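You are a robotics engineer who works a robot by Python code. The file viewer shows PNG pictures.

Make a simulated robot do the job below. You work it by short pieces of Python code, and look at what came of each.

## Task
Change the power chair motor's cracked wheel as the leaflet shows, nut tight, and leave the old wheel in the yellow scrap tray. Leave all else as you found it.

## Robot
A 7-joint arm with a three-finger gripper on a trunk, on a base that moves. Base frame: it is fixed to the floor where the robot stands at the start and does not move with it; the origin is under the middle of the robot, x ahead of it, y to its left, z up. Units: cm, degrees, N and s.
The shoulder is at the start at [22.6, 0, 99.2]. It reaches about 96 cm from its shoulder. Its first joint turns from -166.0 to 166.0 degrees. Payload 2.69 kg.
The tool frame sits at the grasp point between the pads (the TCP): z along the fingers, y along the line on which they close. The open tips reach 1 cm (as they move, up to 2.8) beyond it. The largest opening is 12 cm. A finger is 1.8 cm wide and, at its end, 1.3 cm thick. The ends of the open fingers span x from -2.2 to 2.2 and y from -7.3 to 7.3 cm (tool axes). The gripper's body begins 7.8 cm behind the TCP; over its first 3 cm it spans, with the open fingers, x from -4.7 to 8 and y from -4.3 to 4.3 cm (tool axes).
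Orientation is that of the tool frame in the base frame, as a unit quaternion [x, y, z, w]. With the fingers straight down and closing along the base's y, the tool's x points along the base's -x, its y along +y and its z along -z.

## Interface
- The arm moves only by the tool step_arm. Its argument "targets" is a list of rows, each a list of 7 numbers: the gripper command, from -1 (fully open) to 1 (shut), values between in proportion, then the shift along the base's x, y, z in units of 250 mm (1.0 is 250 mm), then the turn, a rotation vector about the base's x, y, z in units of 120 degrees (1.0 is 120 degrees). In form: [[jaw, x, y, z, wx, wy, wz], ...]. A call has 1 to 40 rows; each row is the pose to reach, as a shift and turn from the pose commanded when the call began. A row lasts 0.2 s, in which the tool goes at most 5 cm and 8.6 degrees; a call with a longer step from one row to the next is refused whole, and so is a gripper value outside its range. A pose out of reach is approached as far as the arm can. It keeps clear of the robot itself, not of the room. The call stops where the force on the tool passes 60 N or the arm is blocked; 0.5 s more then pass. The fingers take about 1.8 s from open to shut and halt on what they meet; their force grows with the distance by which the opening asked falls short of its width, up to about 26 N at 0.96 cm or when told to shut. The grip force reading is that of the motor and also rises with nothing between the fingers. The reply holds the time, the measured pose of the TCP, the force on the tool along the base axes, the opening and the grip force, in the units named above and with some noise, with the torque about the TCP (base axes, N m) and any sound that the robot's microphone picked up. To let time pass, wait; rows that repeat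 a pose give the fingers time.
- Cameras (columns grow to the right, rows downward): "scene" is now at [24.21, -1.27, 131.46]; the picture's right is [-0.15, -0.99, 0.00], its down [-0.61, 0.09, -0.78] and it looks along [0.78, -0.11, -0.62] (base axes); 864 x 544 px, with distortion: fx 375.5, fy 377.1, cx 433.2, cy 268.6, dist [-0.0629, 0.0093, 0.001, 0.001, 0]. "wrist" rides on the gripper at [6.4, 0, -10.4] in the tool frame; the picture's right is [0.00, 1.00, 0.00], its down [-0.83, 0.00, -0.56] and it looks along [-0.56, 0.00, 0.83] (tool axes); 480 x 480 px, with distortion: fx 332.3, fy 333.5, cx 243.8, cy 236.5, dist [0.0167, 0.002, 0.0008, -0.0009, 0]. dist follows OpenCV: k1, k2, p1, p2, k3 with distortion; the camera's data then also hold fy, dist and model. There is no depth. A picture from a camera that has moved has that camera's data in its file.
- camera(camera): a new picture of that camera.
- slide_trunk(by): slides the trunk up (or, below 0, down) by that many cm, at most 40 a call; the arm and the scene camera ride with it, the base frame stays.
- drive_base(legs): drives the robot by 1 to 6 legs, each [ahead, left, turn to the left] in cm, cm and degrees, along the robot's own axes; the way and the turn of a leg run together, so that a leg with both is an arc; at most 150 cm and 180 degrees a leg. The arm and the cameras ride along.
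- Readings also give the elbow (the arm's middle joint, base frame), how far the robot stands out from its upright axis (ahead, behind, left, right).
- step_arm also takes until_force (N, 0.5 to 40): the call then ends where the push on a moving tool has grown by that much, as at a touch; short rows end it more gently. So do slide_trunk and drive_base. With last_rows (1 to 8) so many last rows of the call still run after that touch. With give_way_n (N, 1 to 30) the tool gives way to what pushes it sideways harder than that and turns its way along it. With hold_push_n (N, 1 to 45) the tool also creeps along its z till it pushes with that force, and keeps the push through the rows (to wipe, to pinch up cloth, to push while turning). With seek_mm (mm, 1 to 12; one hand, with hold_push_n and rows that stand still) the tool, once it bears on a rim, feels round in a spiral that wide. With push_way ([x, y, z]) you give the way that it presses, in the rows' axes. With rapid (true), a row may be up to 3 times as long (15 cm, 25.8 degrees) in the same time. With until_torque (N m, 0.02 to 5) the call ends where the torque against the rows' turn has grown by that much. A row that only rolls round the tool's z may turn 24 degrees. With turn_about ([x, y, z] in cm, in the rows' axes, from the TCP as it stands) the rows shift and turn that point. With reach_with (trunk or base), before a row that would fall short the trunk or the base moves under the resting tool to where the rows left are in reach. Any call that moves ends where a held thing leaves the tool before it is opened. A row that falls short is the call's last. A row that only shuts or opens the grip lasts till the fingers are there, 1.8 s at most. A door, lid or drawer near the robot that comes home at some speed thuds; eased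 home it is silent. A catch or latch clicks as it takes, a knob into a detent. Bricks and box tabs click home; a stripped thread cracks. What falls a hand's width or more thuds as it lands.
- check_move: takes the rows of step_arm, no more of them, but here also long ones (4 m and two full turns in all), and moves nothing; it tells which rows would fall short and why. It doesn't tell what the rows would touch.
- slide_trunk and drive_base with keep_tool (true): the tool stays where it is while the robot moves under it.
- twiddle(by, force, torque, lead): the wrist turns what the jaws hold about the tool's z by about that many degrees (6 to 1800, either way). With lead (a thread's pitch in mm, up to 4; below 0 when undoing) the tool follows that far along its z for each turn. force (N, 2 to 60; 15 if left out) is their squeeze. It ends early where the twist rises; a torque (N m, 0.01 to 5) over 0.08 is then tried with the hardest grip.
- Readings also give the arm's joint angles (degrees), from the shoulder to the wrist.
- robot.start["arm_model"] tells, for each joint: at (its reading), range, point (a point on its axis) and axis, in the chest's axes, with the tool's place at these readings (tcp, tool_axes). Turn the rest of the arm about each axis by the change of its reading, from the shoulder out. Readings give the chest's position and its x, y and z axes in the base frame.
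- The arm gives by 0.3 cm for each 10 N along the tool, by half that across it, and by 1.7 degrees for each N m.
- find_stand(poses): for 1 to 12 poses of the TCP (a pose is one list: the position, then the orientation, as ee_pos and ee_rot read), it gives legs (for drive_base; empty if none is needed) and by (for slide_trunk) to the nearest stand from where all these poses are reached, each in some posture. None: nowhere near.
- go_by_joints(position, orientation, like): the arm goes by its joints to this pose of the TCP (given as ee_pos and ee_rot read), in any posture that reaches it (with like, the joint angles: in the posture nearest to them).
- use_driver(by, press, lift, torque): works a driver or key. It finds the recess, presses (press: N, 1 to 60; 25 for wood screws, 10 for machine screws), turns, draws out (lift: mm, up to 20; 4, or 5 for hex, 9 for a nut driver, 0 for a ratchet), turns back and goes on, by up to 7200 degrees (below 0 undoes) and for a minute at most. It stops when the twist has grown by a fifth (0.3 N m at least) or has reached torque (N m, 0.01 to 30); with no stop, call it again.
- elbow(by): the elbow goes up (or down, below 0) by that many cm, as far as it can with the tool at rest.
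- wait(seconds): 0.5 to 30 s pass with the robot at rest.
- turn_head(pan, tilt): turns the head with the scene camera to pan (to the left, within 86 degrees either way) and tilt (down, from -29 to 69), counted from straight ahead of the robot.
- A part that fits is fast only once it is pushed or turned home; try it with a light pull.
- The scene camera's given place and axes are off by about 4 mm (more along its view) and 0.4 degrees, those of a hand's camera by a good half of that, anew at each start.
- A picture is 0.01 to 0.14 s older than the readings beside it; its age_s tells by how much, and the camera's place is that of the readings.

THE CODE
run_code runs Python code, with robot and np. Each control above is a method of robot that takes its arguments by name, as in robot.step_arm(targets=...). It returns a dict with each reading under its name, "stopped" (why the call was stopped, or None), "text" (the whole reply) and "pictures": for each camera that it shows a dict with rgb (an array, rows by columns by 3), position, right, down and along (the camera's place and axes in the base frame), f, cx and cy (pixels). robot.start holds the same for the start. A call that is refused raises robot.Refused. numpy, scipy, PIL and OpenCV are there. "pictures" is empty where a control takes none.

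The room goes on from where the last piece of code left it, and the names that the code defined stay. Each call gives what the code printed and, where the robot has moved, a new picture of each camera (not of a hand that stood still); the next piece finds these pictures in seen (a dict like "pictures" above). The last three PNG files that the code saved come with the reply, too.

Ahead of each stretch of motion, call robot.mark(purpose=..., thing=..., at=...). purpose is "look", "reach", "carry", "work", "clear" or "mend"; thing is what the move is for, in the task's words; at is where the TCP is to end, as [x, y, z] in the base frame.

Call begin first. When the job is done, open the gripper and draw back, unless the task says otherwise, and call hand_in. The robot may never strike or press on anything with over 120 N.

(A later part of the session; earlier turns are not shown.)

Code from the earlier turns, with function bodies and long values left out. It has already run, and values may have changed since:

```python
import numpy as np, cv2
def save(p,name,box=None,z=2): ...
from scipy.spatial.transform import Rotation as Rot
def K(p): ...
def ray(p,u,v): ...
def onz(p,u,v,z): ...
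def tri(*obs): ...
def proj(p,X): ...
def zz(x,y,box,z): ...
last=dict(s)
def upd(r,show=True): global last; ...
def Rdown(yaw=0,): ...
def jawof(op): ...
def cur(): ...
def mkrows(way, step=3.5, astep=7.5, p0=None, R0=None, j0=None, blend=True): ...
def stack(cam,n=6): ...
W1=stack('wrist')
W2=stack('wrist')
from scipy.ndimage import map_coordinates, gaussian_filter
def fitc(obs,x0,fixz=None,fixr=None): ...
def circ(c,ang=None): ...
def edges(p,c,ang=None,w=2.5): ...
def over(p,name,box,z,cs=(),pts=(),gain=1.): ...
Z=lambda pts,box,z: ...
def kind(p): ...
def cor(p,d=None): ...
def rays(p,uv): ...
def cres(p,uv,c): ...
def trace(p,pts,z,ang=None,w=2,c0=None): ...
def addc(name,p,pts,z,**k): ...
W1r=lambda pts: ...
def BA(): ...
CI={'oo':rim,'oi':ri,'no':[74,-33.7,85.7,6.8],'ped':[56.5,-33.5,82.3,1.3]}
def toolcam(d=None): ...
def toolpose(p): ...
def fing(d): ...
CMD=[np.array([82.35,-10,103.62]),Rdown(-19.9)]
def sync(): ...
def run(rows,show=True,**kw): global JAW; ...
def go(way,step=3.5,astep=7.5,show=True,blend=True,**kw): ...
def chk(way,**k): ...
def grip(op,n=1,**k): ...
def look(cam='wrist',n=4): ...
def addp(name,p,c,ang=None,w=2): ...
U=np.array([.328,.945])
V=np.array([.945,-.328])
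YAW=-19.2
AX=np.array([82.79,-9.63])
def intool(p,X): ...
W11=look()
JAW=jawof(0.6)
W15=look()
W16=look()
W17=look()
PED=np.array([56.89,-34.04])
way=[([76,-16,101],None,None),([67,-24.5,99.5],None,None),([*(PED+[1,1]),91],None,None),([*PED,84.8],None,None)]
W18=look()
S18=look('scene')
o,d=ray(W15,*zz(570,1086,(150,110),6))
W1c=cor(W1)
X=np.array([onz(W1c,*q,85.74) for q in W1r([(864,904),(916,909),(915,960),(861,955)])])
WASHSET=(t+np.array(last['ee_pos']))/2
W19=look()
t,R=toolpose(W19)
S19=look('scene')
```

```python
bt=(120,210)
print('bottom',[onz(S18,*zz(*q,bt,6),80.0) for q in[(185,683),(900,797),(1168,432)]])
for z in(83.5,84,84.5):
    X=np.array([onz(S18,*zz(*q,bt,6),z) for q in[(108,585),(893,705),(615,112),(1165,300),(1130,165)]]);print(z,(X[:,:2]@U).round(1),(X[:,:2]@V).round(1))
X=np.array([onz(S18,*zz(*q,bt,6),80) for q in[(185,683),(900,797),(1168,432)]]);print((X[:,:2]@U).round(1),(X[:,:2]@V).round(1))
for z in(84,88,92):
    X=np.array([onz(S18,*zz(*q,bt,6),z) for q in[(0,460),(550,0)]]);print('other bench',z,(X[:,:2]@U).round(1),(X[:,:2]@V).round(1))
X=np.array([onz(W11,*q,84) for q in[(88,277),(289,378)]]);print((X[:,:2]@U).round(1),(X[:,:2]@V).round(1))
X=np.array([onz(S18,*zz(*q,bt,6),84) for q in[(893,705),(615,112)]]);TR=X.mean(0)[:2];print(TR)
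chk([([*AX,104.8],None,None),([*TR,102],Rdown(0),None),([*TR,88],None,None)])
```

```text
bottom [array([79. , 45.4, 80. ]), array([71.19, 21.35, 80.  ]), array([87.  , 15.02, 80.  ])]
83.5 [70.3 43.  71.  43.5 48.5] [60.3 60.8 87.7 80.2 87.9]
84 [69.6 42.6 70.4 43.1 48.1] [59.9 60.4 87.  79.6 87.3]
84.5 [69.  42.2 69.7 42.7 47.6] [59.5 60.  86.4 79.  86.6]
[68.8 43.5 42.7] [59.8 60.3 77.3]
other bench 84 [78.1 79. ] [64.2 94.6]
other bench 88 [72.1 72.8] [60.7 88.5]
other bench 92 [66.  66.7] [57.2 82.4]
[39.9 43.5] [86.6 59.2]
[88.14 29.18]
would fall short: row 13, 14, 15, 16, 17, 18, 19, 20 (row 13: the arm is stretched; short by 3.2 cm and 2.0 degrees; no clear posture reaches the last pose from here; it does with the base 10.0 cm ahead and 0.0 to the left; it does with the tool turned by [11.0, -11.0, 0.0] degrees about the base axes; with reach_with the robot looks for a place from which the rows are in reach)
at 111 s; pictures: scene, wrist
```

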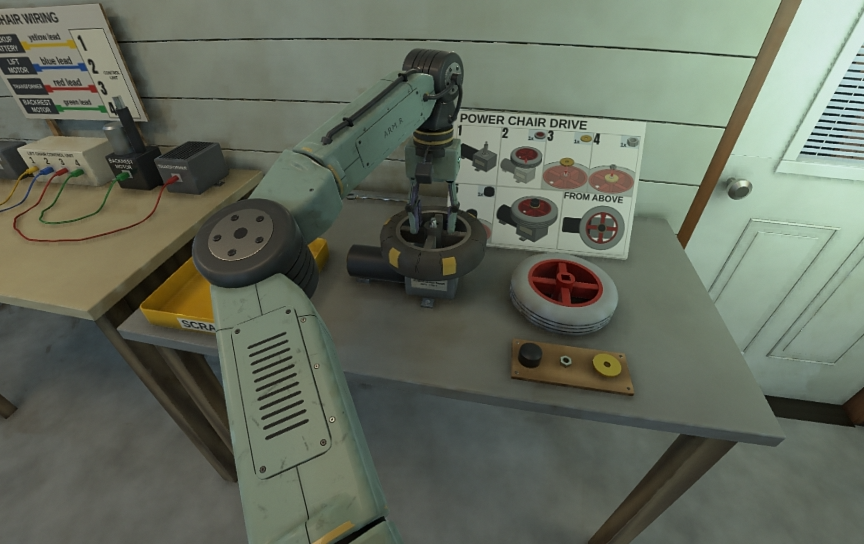

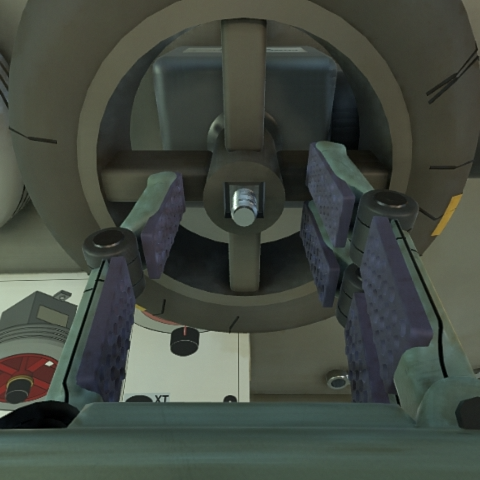

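```python
W2c=cor(W2)
print(fitc([(W2c,Z([(283,270),(1240,270),(770,785),(365,0),(375,580)],(0,0),3))],[*AX,91.5,10],fixz=91.8))
print(fitc([(W1c,W1r([(575,980),(1197,1030),(870,702),(890,1315)]))],[74.4,-33.8,83,10],fixz=83))
print('motor',[onz(W2c,*zz(1430,300,(0,0),3),z)[:2]@U for z in(85,87)],AX@U,AX@V)
for u,v in[(56,73),(55.3,72.5),(54.8,72)]:
    T_=u*U+v*V;print(T_)
    chk([([*AX,104.8],None,None),([*(AX+12*U-1.5*V),104.3],Rdown(-12),None),([*(45*U+71.5*V),97],Rdown(-3),None),([*T_,93.5],Rdown(5),None),([*T_,87.5],None,None)])
```

```text
(array([83.09, -9.7 , 91.8 , 10.33]), 0.044)
(array([ 74.72, -33.97,  83.  ,  10.34]), 0.047)
motor [np.float64(36.42053199668272), np.float64(35.12796321986253)] 18.054770000000005 81.39519000000001
[87.35 28.98]
every row is in reach
[86.65 28.48]
every row is in reach
[86.01 28.17]
every row is in reach
at 111 s; pictures: scene, wrist
```

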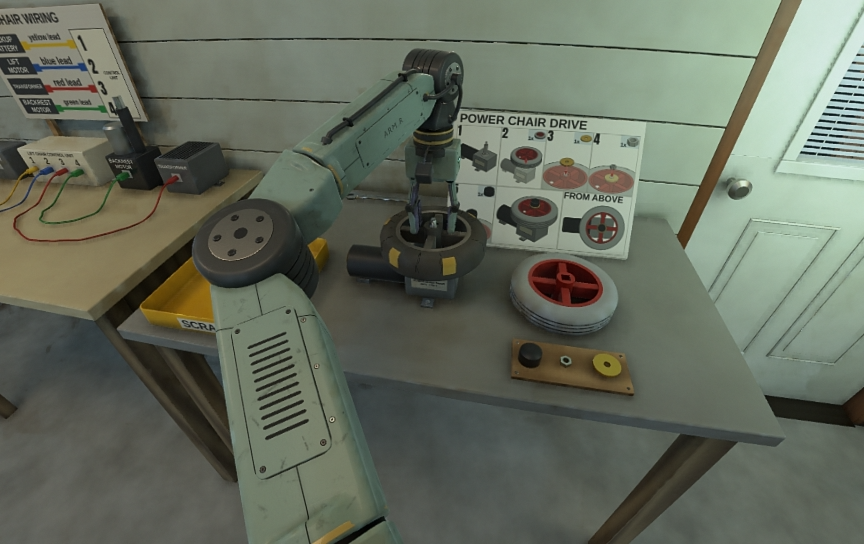

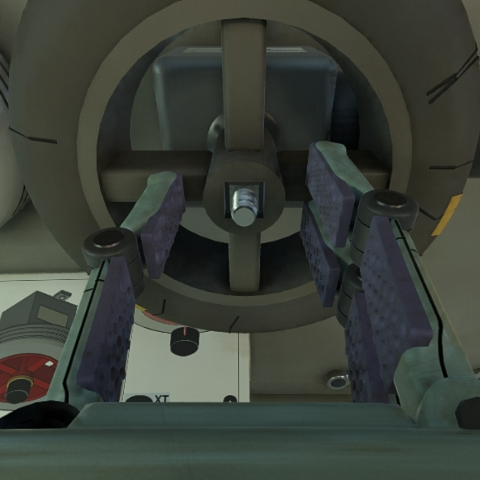

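```python
run([[jawof(4.2),0,0,-.1/25,0,0,0]],show=False)
grip(2.2,2)
W20=look();HUBG=CMD[0].copy();print(HUBG,toolpose(W20)[0])
robot.mark(purpose='work',thing='cracked wheel',at=[*AX,104.6])
go([([*AX,104.6],None,None)],step=1.0,until_force=22)
W21=look();S21=look('scene')
over(W20,'a.png',(150,110,340,300),4,gain=1.8)
over(W21,'b.png',(150,110,340,300),4,gain=1.8)
over(S21,'c.png',(365,150,505,310),7,gain=2)
```

```text
{'stopped': None, 'clock': 112.7, 'ee_pos': [82.88, -9.56, 96.08], 'ee_rot': [0.169, 0.986, -0.002, 0.001], 'wrist_force': [0.5, 1.0, 0.7], 'torque': [-0.02, -0.01, -0.02], 'opening': 3.31, 'grip_force': 26.3, 'joint angles': [-25.2, 104.9, 78.5, 65.8, -99.4, -106.1, -24.1], 'elbow': [55.29, 11.57, 108.88]}
[82.79 -9.63 95.9 ] [82.79 -9.62 96.03]
{'stopped': None, 'clock': 117.5, 'ee_pos': [82.84, -9.67, 104.65], 'ee_rot': [0.169, 0.986, -0.002, 0.0], 'wrist_force': [-0.7, 0.3, -10.6], 'torque': [0.0, 0.01, -0.01], 'opening': 3.31, 'grip_force': 26.1, 'joint angles': [-19.8, 112.5, 77.0, 52.8, -101.4, -113.1, -18.6], 'elbow': [54.79, 7.92, 113.48]}
at 118 s; pictures: scene, wrist, a.png, b.png, c.png
```

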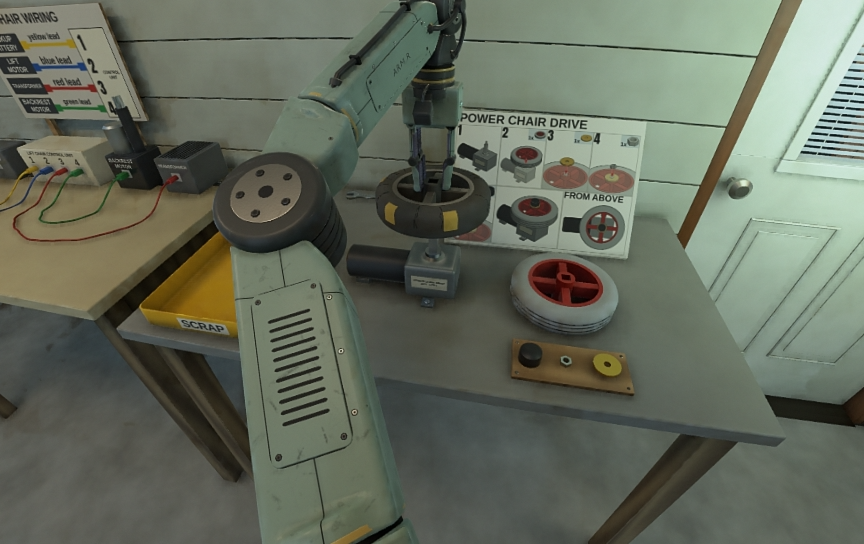

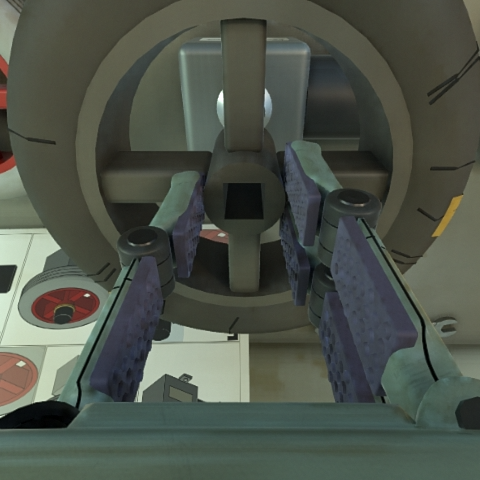

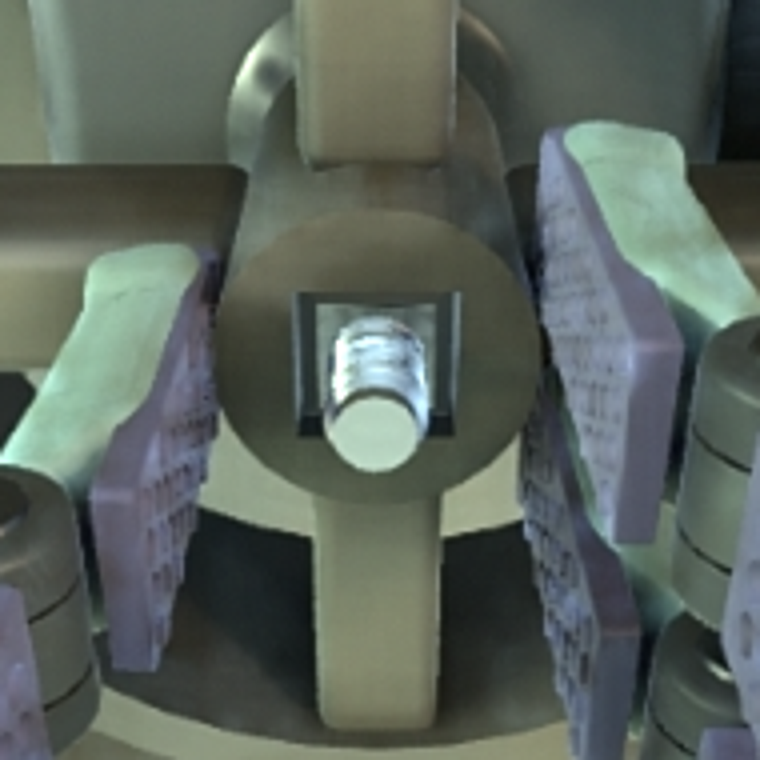

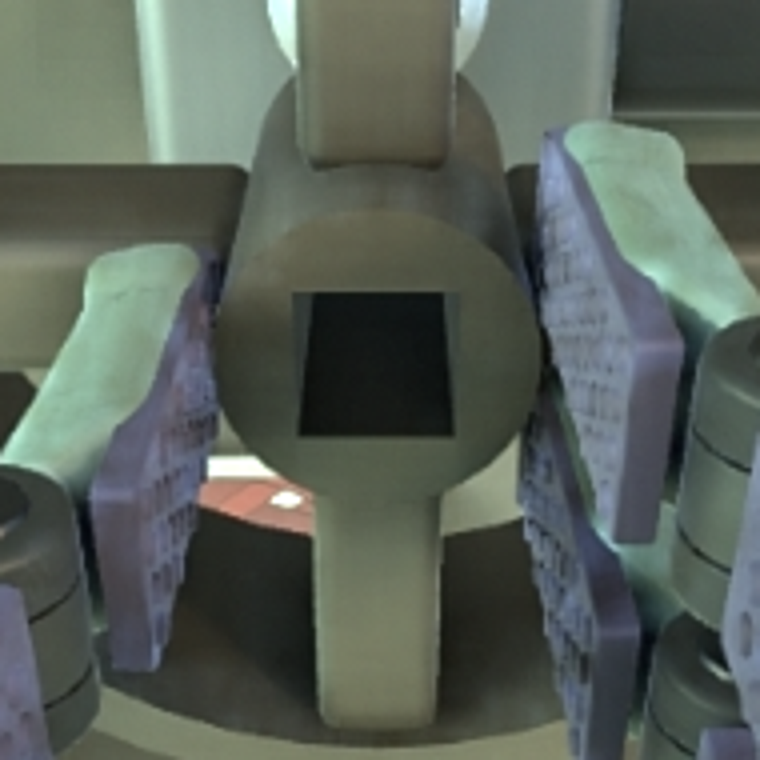

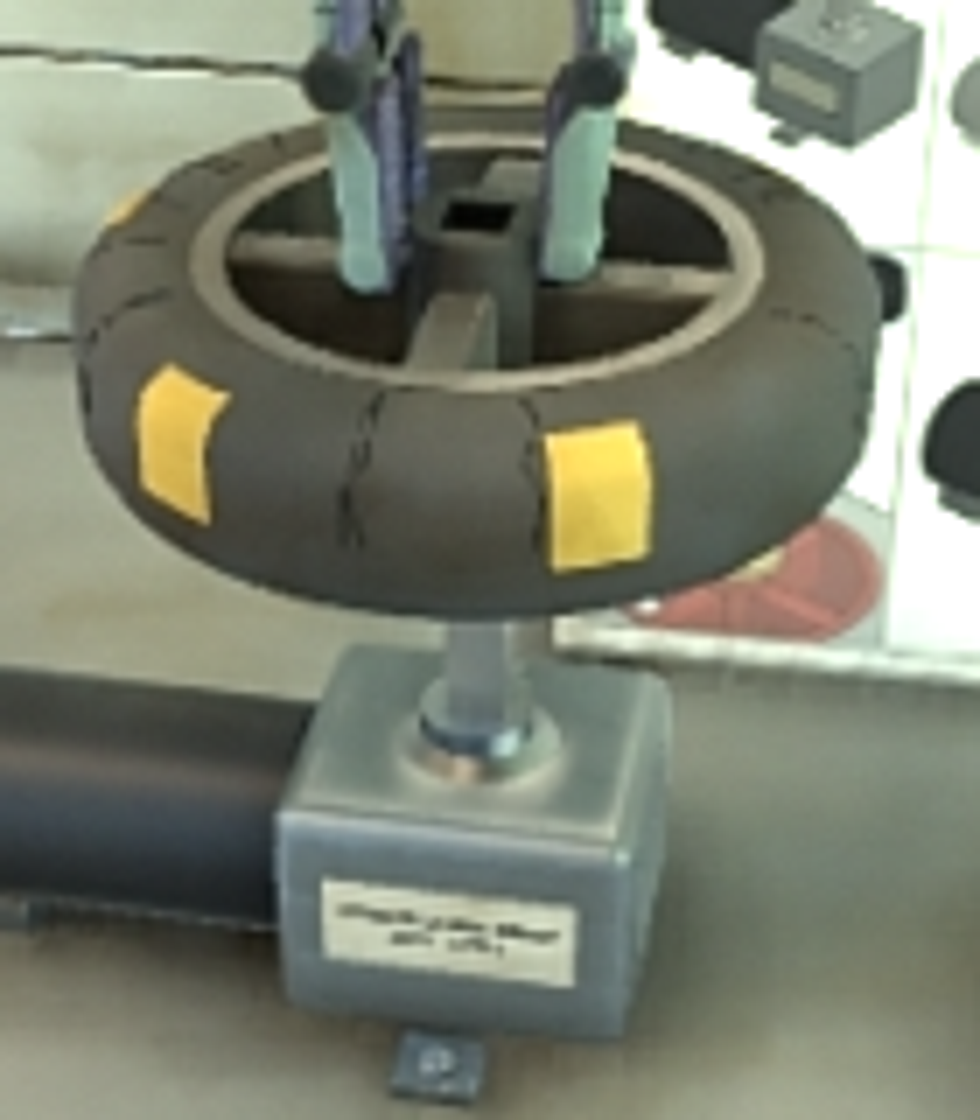

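```python
o,d=ray(S21,*zz(475,712,(365,150),7));k=((AX-o[:2])@d[:2])/(d[:2]@d[:2]);zs=(o+k*d)[2];print('shoulder',o+k*d)
TR=55.7*U+72.9*V
if zs+8.6>96.2:
    robot.mark(purpose='carry',thing='cracked wheel',at=[*TR,87.7])
    go([([*(AX+13*U-3*V),104.6],Rdown(-13),None),([*(45*U+71.5*V),97.5],Rdown(-3),None),([*TR,93.6],Rdown(5),None)],step=2.6)
    W22=look();S22=look('scene');print(last['trunk travel left (down, up)'])
    over(S22,'a.png',(100,150,380,370),5,gain=1.4)
```

```text
shoulder [82.8  -9.54 88.19]
{'stopped': None, 'clock': 122.2, 'ee_pos': [86.78, 28.12, 93.82], 'ee_rot': [-0.039, 0.999, 0.001, 0.0], 'wrist_force': [-0.5, 0.9, -10.4], 'torque': [0.03, -0.02, 0.01], 'opening': 3.31, 'grip_force': 26.3, 'joint angles': [-28.0, 106.8, 115.7, 9.5, -117.8, -102.4, 14.9], 'elbow': [54.7, 13.6, 108.29]}
[-56.7, 4.7]
at 122 s; pictures: scene, wrist, a.png
```

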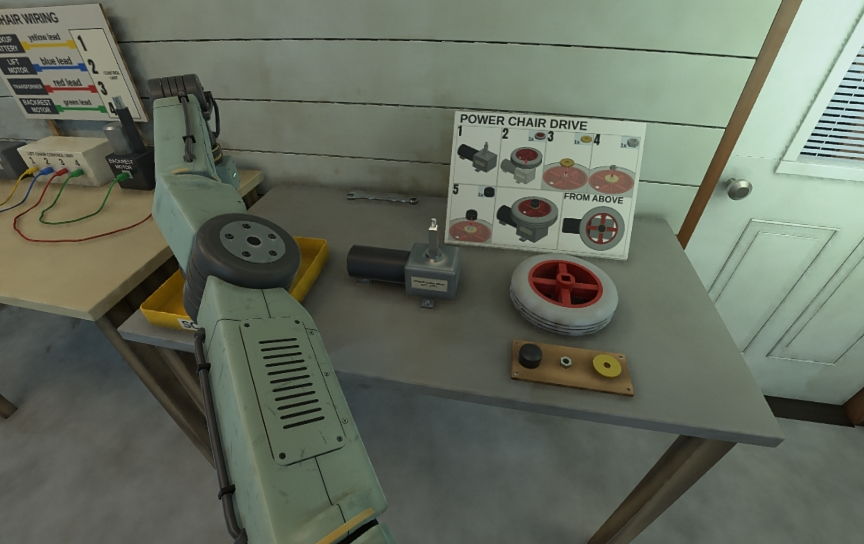

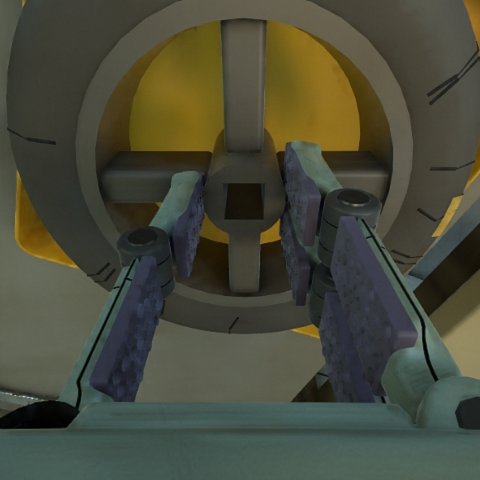

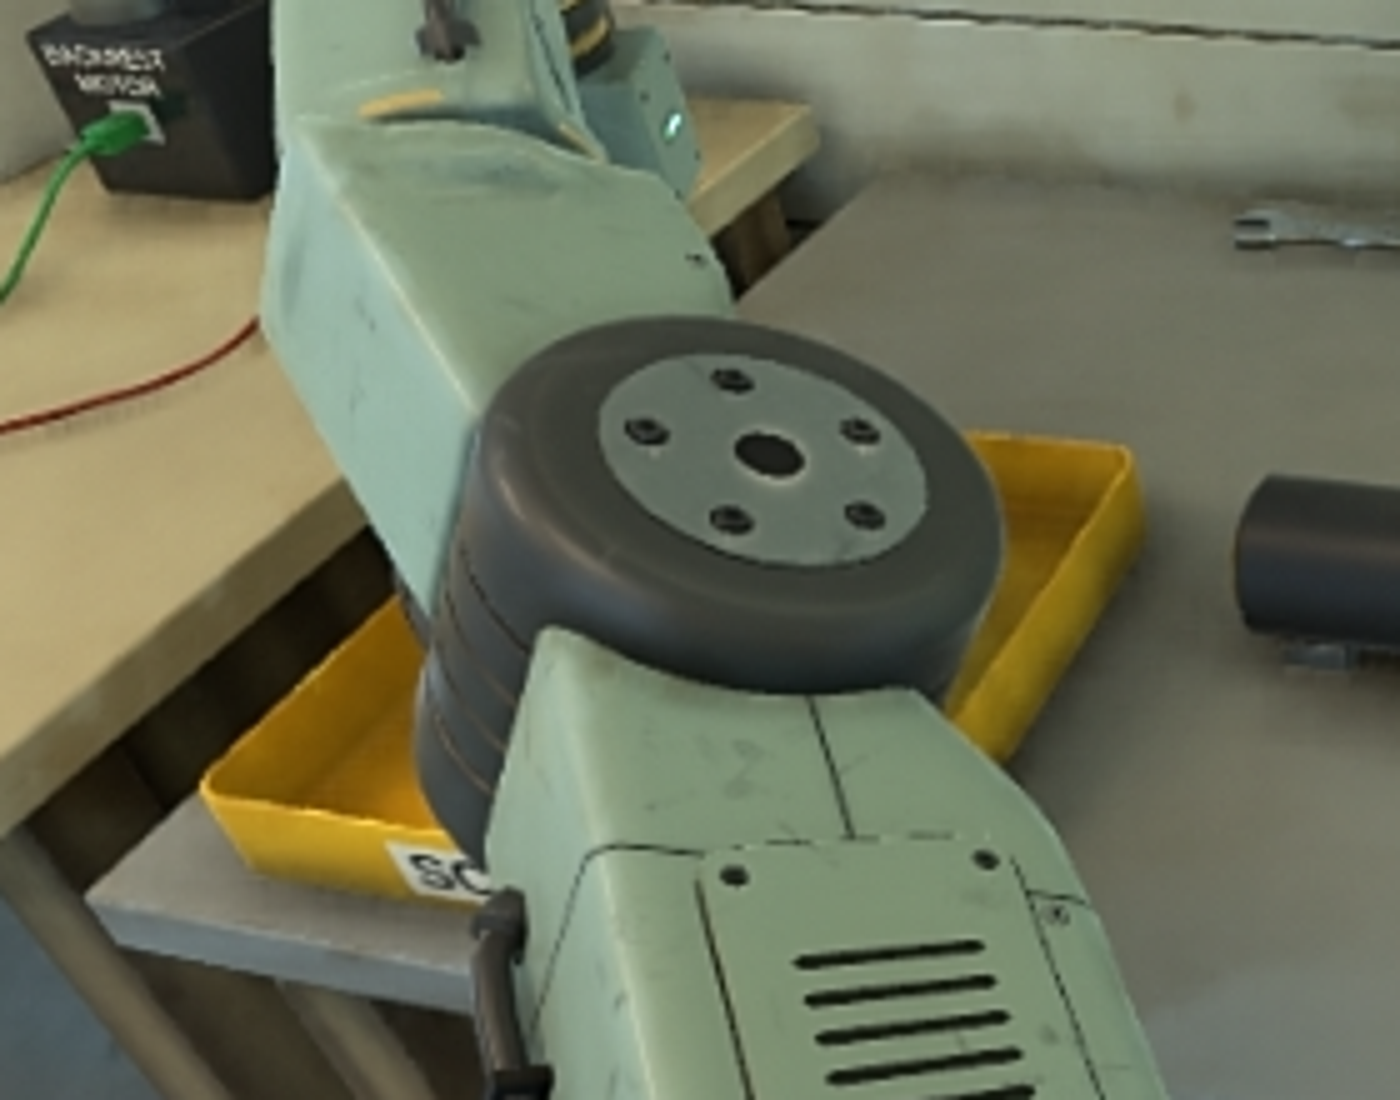

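```python
X=np.array([onz(W22,*q,84) for q in[(15,200),(15,235),(40,258),(75,268),(310,335)]]);uu=X[:,:2]@U;vv=X[:,:2]@V;t=toolpose(W22)[0]
print(uu,vv,t[:2]@U,t[:2]@V)
over(S22,'b.png',(400,205,475,315),10,gain=1.6)
if t[:2]@U-uu[0]>11.5 and vv[3]-t[:2]@V>11.5:
    T2=TR+[.15,.4]
    go([([*T2,88.6],None,None)],step=1.3,until_force=6)
    if not last['stopped']: go([([*T2,86.8],None,None)],step=.25,until_force=8)
    W23=look()
```

```text
[42.49 42.66 44.49 47.04 67.68] [82.72 85.74 87.21 87.16 86.54] 55.0102844793426 72.69355254538289
{'stopped': None, 'clock': 124.9, 'ee_pos': [86.82, 28.56, 88.84], 'ee_rot': [-0.039, 0.999, -0.003, 0.0], 'wrist_force': [-0.8, -0.1, -11.1], 'torque': [-0.01, -0.04, 0.0], 'opening': 3.31, 'grip_force': 26.1, 'joint angles': [-37.4, 106.9, 113.5, 28.8, -118.7, -94.0, 6.6], 'elbow': [52.01, 18.57, 108.26]}
{'stopped': "stopped in row 9: the force on the tool changed by as much as was asked; the commanded pose now lies on the row's line, as far along as the tool got", 'clock': 127.2, 'ee_pos': [86.82, 28.63, 87.86], 'ee_rot': [-0.039, 0.999, -0.002, 0.001], 'wrist_force': [-0.6, -0.5, -7.1], 'torque': [0.26, 0.01, -0.02], 'opening': 3.31, 'grip_force': 25.7, 'joint angles': [-37.7, 106.1, 113.0, 29.2, -117.8, -93.3, 6.4], 'elbow': [52.38, 18.8, 107.81]}
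at 127 s; pictures: scene, wrist, b.png
```

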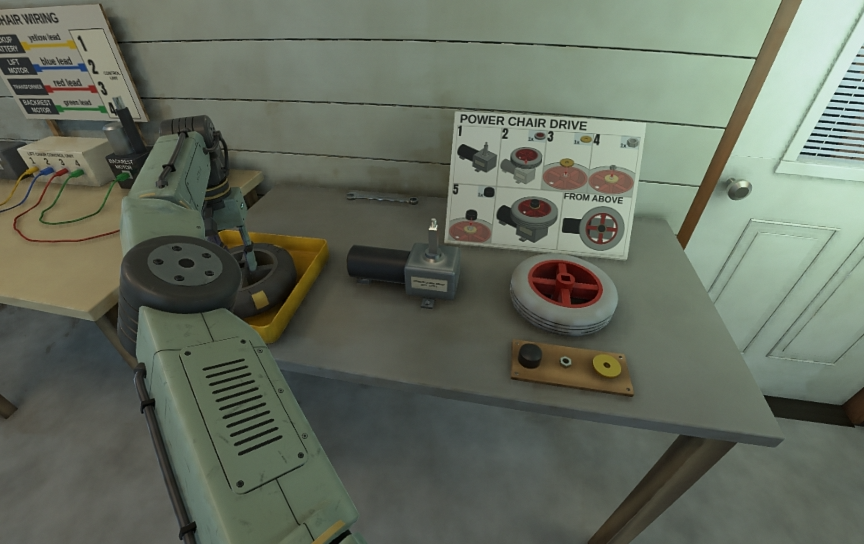

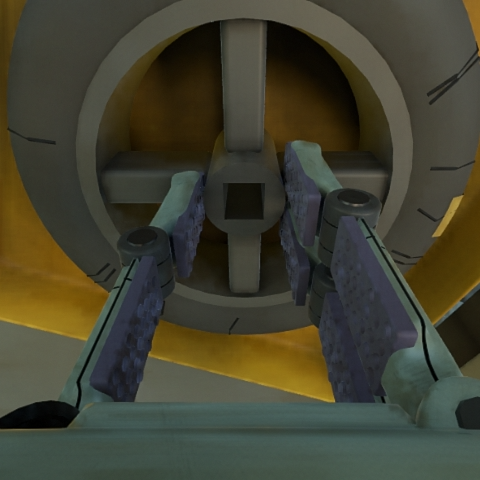

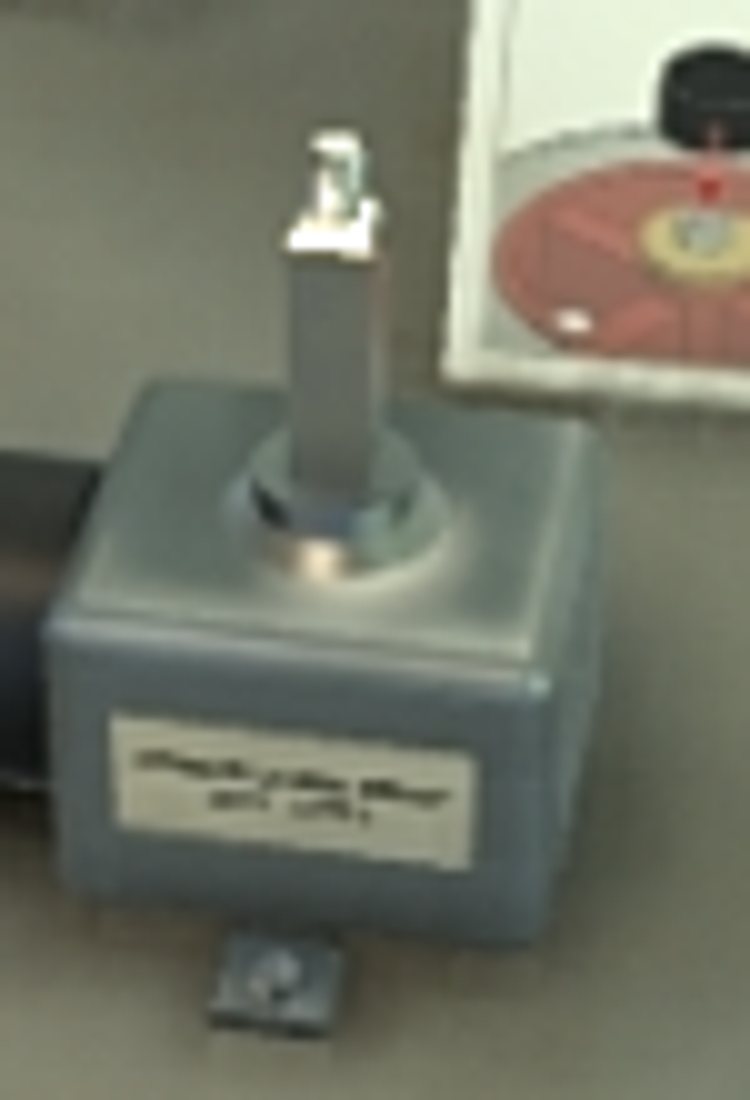

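```python
t,R=toolpose(W23);CMD[0]=(CMD[0]+t)/2
robot.mark(purpose='clear',thing='cracked wheel',at=[85.5,27,92.5])
run([[JAW,0,0,-.1/25,0,0,0],[jawof(5.2),0,0,-.1/25,0,0,0]])
NW=np.array([74.39,-33.8])
way=[(CMD[0]+[-.3,-.2,4.2],None,None),([76,10,96],Rdown(-4),None),([71.5,-10,96],Rdown(-12),None),([*(NW+[-.5,3]),94],Rdown(YAW),None),([*NW,91],None,None)]
chk(way)
robot.mark(purpose='reach',thing='new wheel',at=[*NW,87.4])
go(way)
W24=look();t,R=toolpose(W24);print(t,last['trunk travel left (down, up)'])
over(W24,'a.png',(90,0,400,310),4,cs=[CI['no'],[*NW,85.74,1.7]],pts=[t+R.apply([0,0,t[2]-85.74])],gain=1.5)
```

```text
{'stopped': None, 'clock': 128.8, 'ee_pos': [87.07, 28.44, 87.74], 'ee_rot': [-0.039, 0.999, -0.002, 0.0], 'wrist_force': [-1.0, 0.9, 1.4], 'torque': [0.07, 0.03, 0.02], 'opening': 5.19, 'grip_force': 0.3, 'joint angles': [-37.7, 105.9, 112.8, 29.5, -117.6, -93.2, 6.2], 'elbow': [52.08, 18.66, 107.75]}
every row is in reach
{'stopped': None, 'clock': 133.9, 'ee_pos': [74.49, -33.98, 90.89], 'ee_rot': [0.168, 0.986, 0.003, 0.0], 'wrist_force': [0.1, -0.4, -0.2], 'torque': [0.01, 0.02, -0.01], 'opening': 5.19, 'grip_force': 0.1, 'joint angles': [-1.3, 107.9, 91.9, 67.0, -107.2, -95.6, -46.7], 'elbow': [56.82, -2.55, 110.29]}
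[ 74.27 -34.    90.87] [-56.9, 4.4]
at 134 s; pictures: scene, wrist, a.png
```

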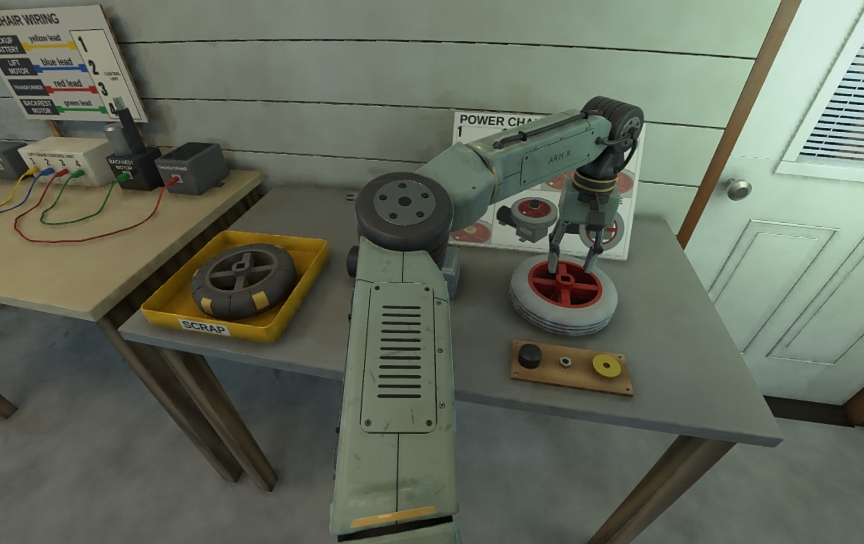

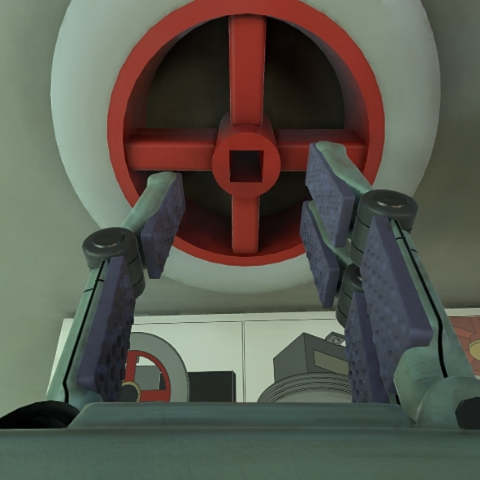

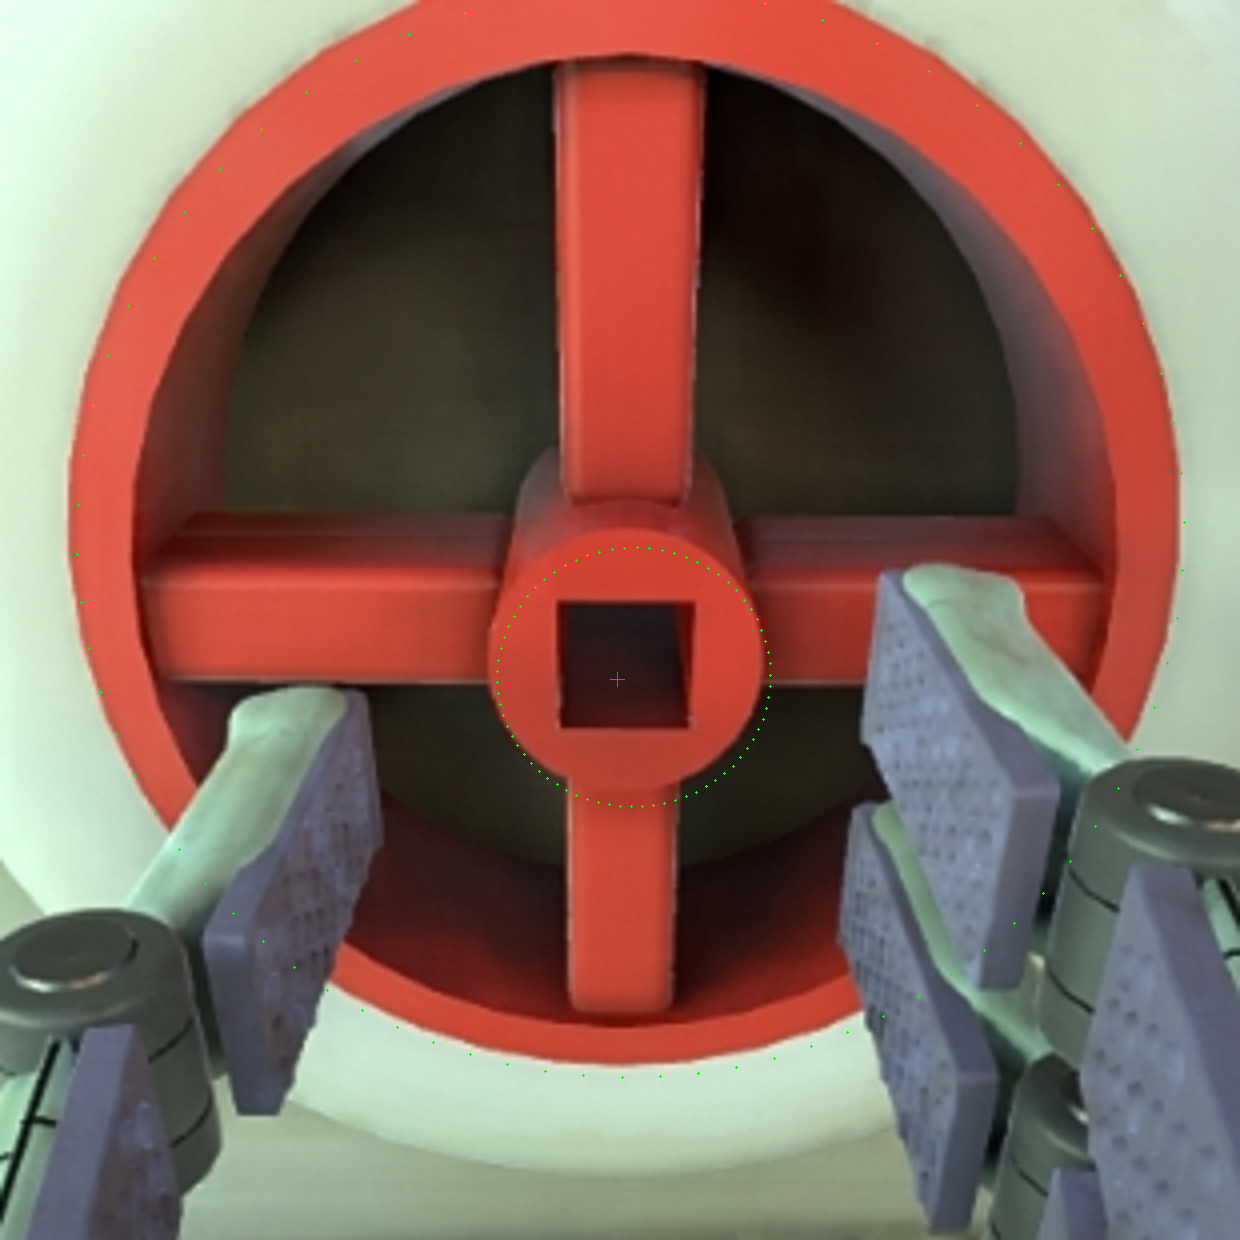

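```python
FL=Rot.from_quat([0,1,0,0]).as_matrix()
def handpic(p):
    # picture with its pose in the hand's level frame: x ahead, y left, z up, origin TCP
    T=toolcam();q=dict(p);q.pop('raw',None)
    for k in('position','right','down','along'): q[k]=FL@T[k]
    return q
def hcirc(p,pts,z,r,ang=None):
    H=handpic(p);X=np.array([onz(H,u,v,z) for u,v in pts])
    E,c=trace(H,pts,z,ang=ang,c0=np.array([0,0,z,r]));return fitc([(H,E)],c,fixr=r),len(E)
def hsq(p,pts,z):
    H=handpic(p);X=np.array([onz(H,u,v,z) for u,v in pts]);m=X.mean(0);a=np.degrees(np.arctan2(X[:,1]-m[1],X[:,0]-m[0]))%90-45
    return m,np.linalg.norm(X-m,axis=1).mean()*2**.5,a.mean()
AA=np.r_[np.arange(95,268,4),np.arange(-20,21,4)]
b=(90,0)
print('new out',hcirc(W24,Z([(67,520),(1180,520),(620,1065),(200,160)],b,4),-6,7.0,AA))
print('new in',hcirc(W24,Z([(133,520),(1116,520),(620,1025),(630,54)],b,4),-6,6.24,AA))
print('new sq',hsq(W24,Z([(557,601),(696,602),(691,729),(560,728)],b,4),-5.1))
for p in(W19,W20,W21):
    print('old out',hcirc(p,[(77,150),(412,150),(245,306),(120,50)],-2.65,7.0,AA),'in',hcirc(p,[(97,150),(391,150),(245,296),(245,18)],-2.65,6.24,AA))
print('old sq',hsq(W21,Z([(292,292),(461,292),(455,436),(297,436)],(150,110),4),-1.73))
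def hline(p,row,cols,z,w=4):
    H=handpic(p);im=gaussian_filter(np.asarray(p['rgb'],float),(.7,1,0));out=[]
    for c in cols:
        tt=np.arange(row-w,row+w,.1);pr=np.stack([map_coordinates(im[...,k],[tt,np.full_like(tt,c)],order=3,prefilter=False) for k in range(3)],1)
        out.append(onz(H,c,tt[np.linalg.norm(np.gradient(pr,axis=0),axis=1).argmax()],z))
    out=np.array(out);return -np.degrees(np.polyfit(out[:,1],out[:,0],1)[0])
print('spoke yaw new',hline(W24,170.5,np.r_[140:165:3,185:208:3,286:302:3],-6.4),'old',hline(W21,151,np.r_[135:205:4,335:358:3],-6))
```

```text
new out ((array([-0.15,  0.08, -6.08,  7.  ]), 0.008), 46)
new in ((array([-0.15,  0.08, -6.07,  6.24]), 0.006), 52)
new sq (array([-0.18,  0.1 , -5.1 ]), np.float64(1.6541369175328775), np.float64(-0.14193991301662123))
old out ((array([-0.03,  0.02, -2.72,  7.  ]), 0.006), 28) in ((array([-0.05,  0.01, -2.7 ,  6.24]), 0.007), 55)
old out ((array([ 0.  ,  0.05, -2.68,  7.  ]), 0.009), 29) in ((array([-0.04, -0.  , -2.62,  6.24]), 0.007), 55)
old out ((array([-0.01,  0.05, -2.69,  7.  ]), 0.008), 30) in ((array([-0.05, -0.  , -2.63,  6.24]), 0.008), 53)
old sq (array([-0.02, -0.  , -1.73]), np.float64(1.670409588503665), np.float64(0.10443806544324907))
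spoke yaw new 0.36514344908614677 old 0.2780363388789383
at 134 s; pictures: none, as the robot has not moved
```

```python
def meas(p):
    t,R=toolpose(p);t2,R2=cur();return (t+t2)/2,Rot.concatenate([R,R2]).mean()
def dev(R): return (R*Rdown(YAW).inv()).as_rotvec(degrees=True)
print([dev(toolpose(p)[1]) for p in(W19,W20,W21,W24)],dev(cur()[1]))
t,R=meas(W24);CMD[0]=t;CMD[1]=R
Rh=R*Rot.from_matrix(FL).inv()
hub=t+Rh.apply([-.15,.08,-6.07]);print(hub)
tgt=hub+[.02,0,2.6]
go([(tgt,Rdown(YAW),None)],step=1.2,until_force=5)
W25=look();print(meas(W25)[0],dev(meas(W25)[1]))
h=hcirc(W25,[(97,150),(391,150),(245,296),(245,18)],-2.65,6.24,AA);print(h)
if np.hypot(*h[0][0][:2])<.15 and h[1]>40:
    grip(2.2,2);W26=look();print(meas(W26)[0],dev(meas(W26)[1]),hcirc(W26,[(97,150),(391,150),(245,296),(245,18)],-2.65,6.24,AA))
    over(W26,'a.png',(150,110,340,300),4,gain=1.4)
```

```text
[array([-0.21, -0.09, -0.11]), array([-0.27, -0.18, -0.11]), array([-0.27, -0.08, -0.17]), array([ 0.3 ,  0.05, -0.08])] [ 0.34 -0.06 -0.14]
[ 74.27 -33.83  84.81]
{'stopped': None, 'clock': 135.7, 'ee_pos': [74.35, -33.72, 87.43], 'ee_rot': [0.169, 0.986, -0.002, -0.001], 'wrist_force': [0.4, 0.2, -0.2], 'torque': [-0.02, 0.0, 0.01], 'opening': 5.19, 'grip_force': 0.1, 'joint angles': [-2.9, 104.9, 92.4, 70.3, -105.0, -92.6, -48.1], 'elbow': [57.61, -1.66, 108.43]}
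[ 74.4  -33.7   87.45] [-0.23  0.14 -0.19]
((array([-0.06, -0.03, -2.57,  6.24]), 0.005), 51)
{'stopped': None, 'clock': 136.9, 'ee_pos': [74.34, -33.74, 87.44], 'ee_rot': [0.166, 0.986, -0.003, -0.001], 'wrist_force': [0.6, 0.0, 0.2], 'torque': [-0.24, 0.06, -0.06], 'opening': 3.35, 'grip_force': 26.0, 'joint angles': [-2.9, 104.9, 92.3, 70.3, -105.0, -92.6, -48.4], 'elbow': [57.61, -1.66, 108.43]}
[ 74.42 -33.79  87.5 ] [-0.28  0.1   0.14] ((array([-0.06, -0.  , -2.58,  6.24]), 0.006), 53)
at 137 s; pictures: scene, wrist, a.png
```

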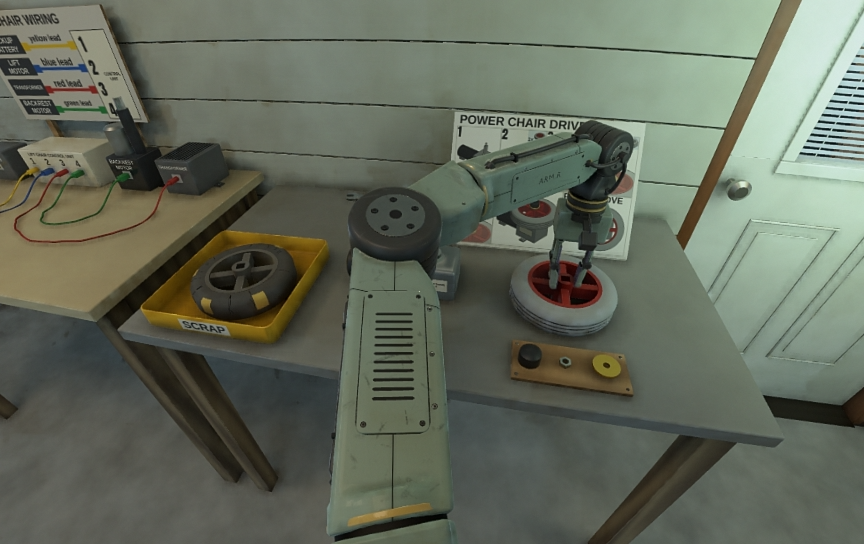

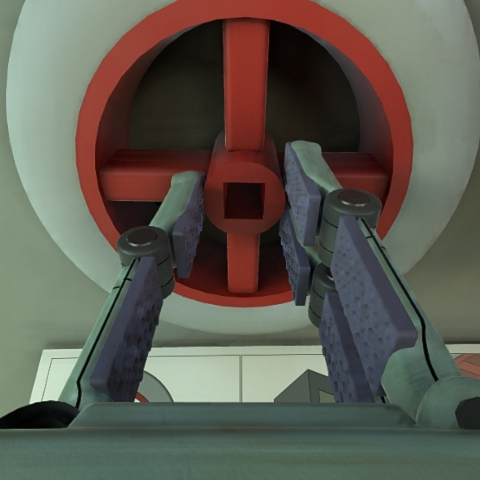

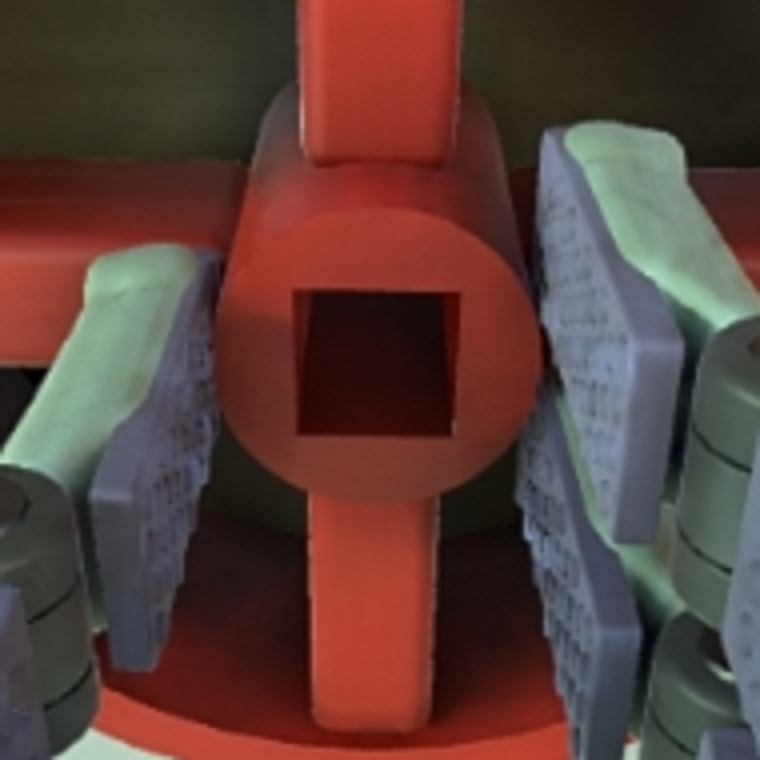

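```python
robot.mark(purpose='carry',thing='new wheel',at=[*AX,96])
p=CMD[0].copy();bias=np.array([74.41,-33.75,87.47])-p;print('bias',bias)
H=np.array([82.81,-9.65,104.6])-bias*.6
go([(p+[0,0,6],None,None),([76,-28,103],None,None),([78.5,-22,104.6],None,None),(H,Rdown(YAW+.5),None)],step=2.6)
W27=look();S27=look('scene');print(meas(W27)[0],dev(meas(W27)[1]),hcirc(W27,[(97,150),(391,150),(245,296),(245,18)],-2.65,6.24,AA))
print('spoke yaw',hline(W27,151,np.r_[135:205:4,335:358:3],-6))
over(W21,'a.png',(150,20,370,170),6,gain=1.4)
over(W27,'b.png',(150,20,370,170),6,gain=1.4)
```

```text
bias [0.12 0.08 0.06]
{'stopped': None, 'clock': 140.8, 'ee_pos': [82.99, -9.66, 104.54], 'ee_rot': [0.163, 0.987, -0.002, 0.0], 'wrist_force': [0.2, -0.4, -10.3], 'torque': [0.01, -0.04, -0.01], 'opening': 3.35, 'grip_force': 25.7, 'joint angles': [-20.6, 116.2, 84.8, 53.2, -109.1, -109.0, -18.4], 'elbow': [54.03, 8.04, 115.33]}
[ 82.9   -9.73 104.52] [-0.24  0.09  0.52] ((array([-0.06, -0.  , -2.58,  6.24]), 0.006), 55)
spoke yaw -0.6854343828706776
at 141 s; pictures: scene, wrist, a.png, b.png
```

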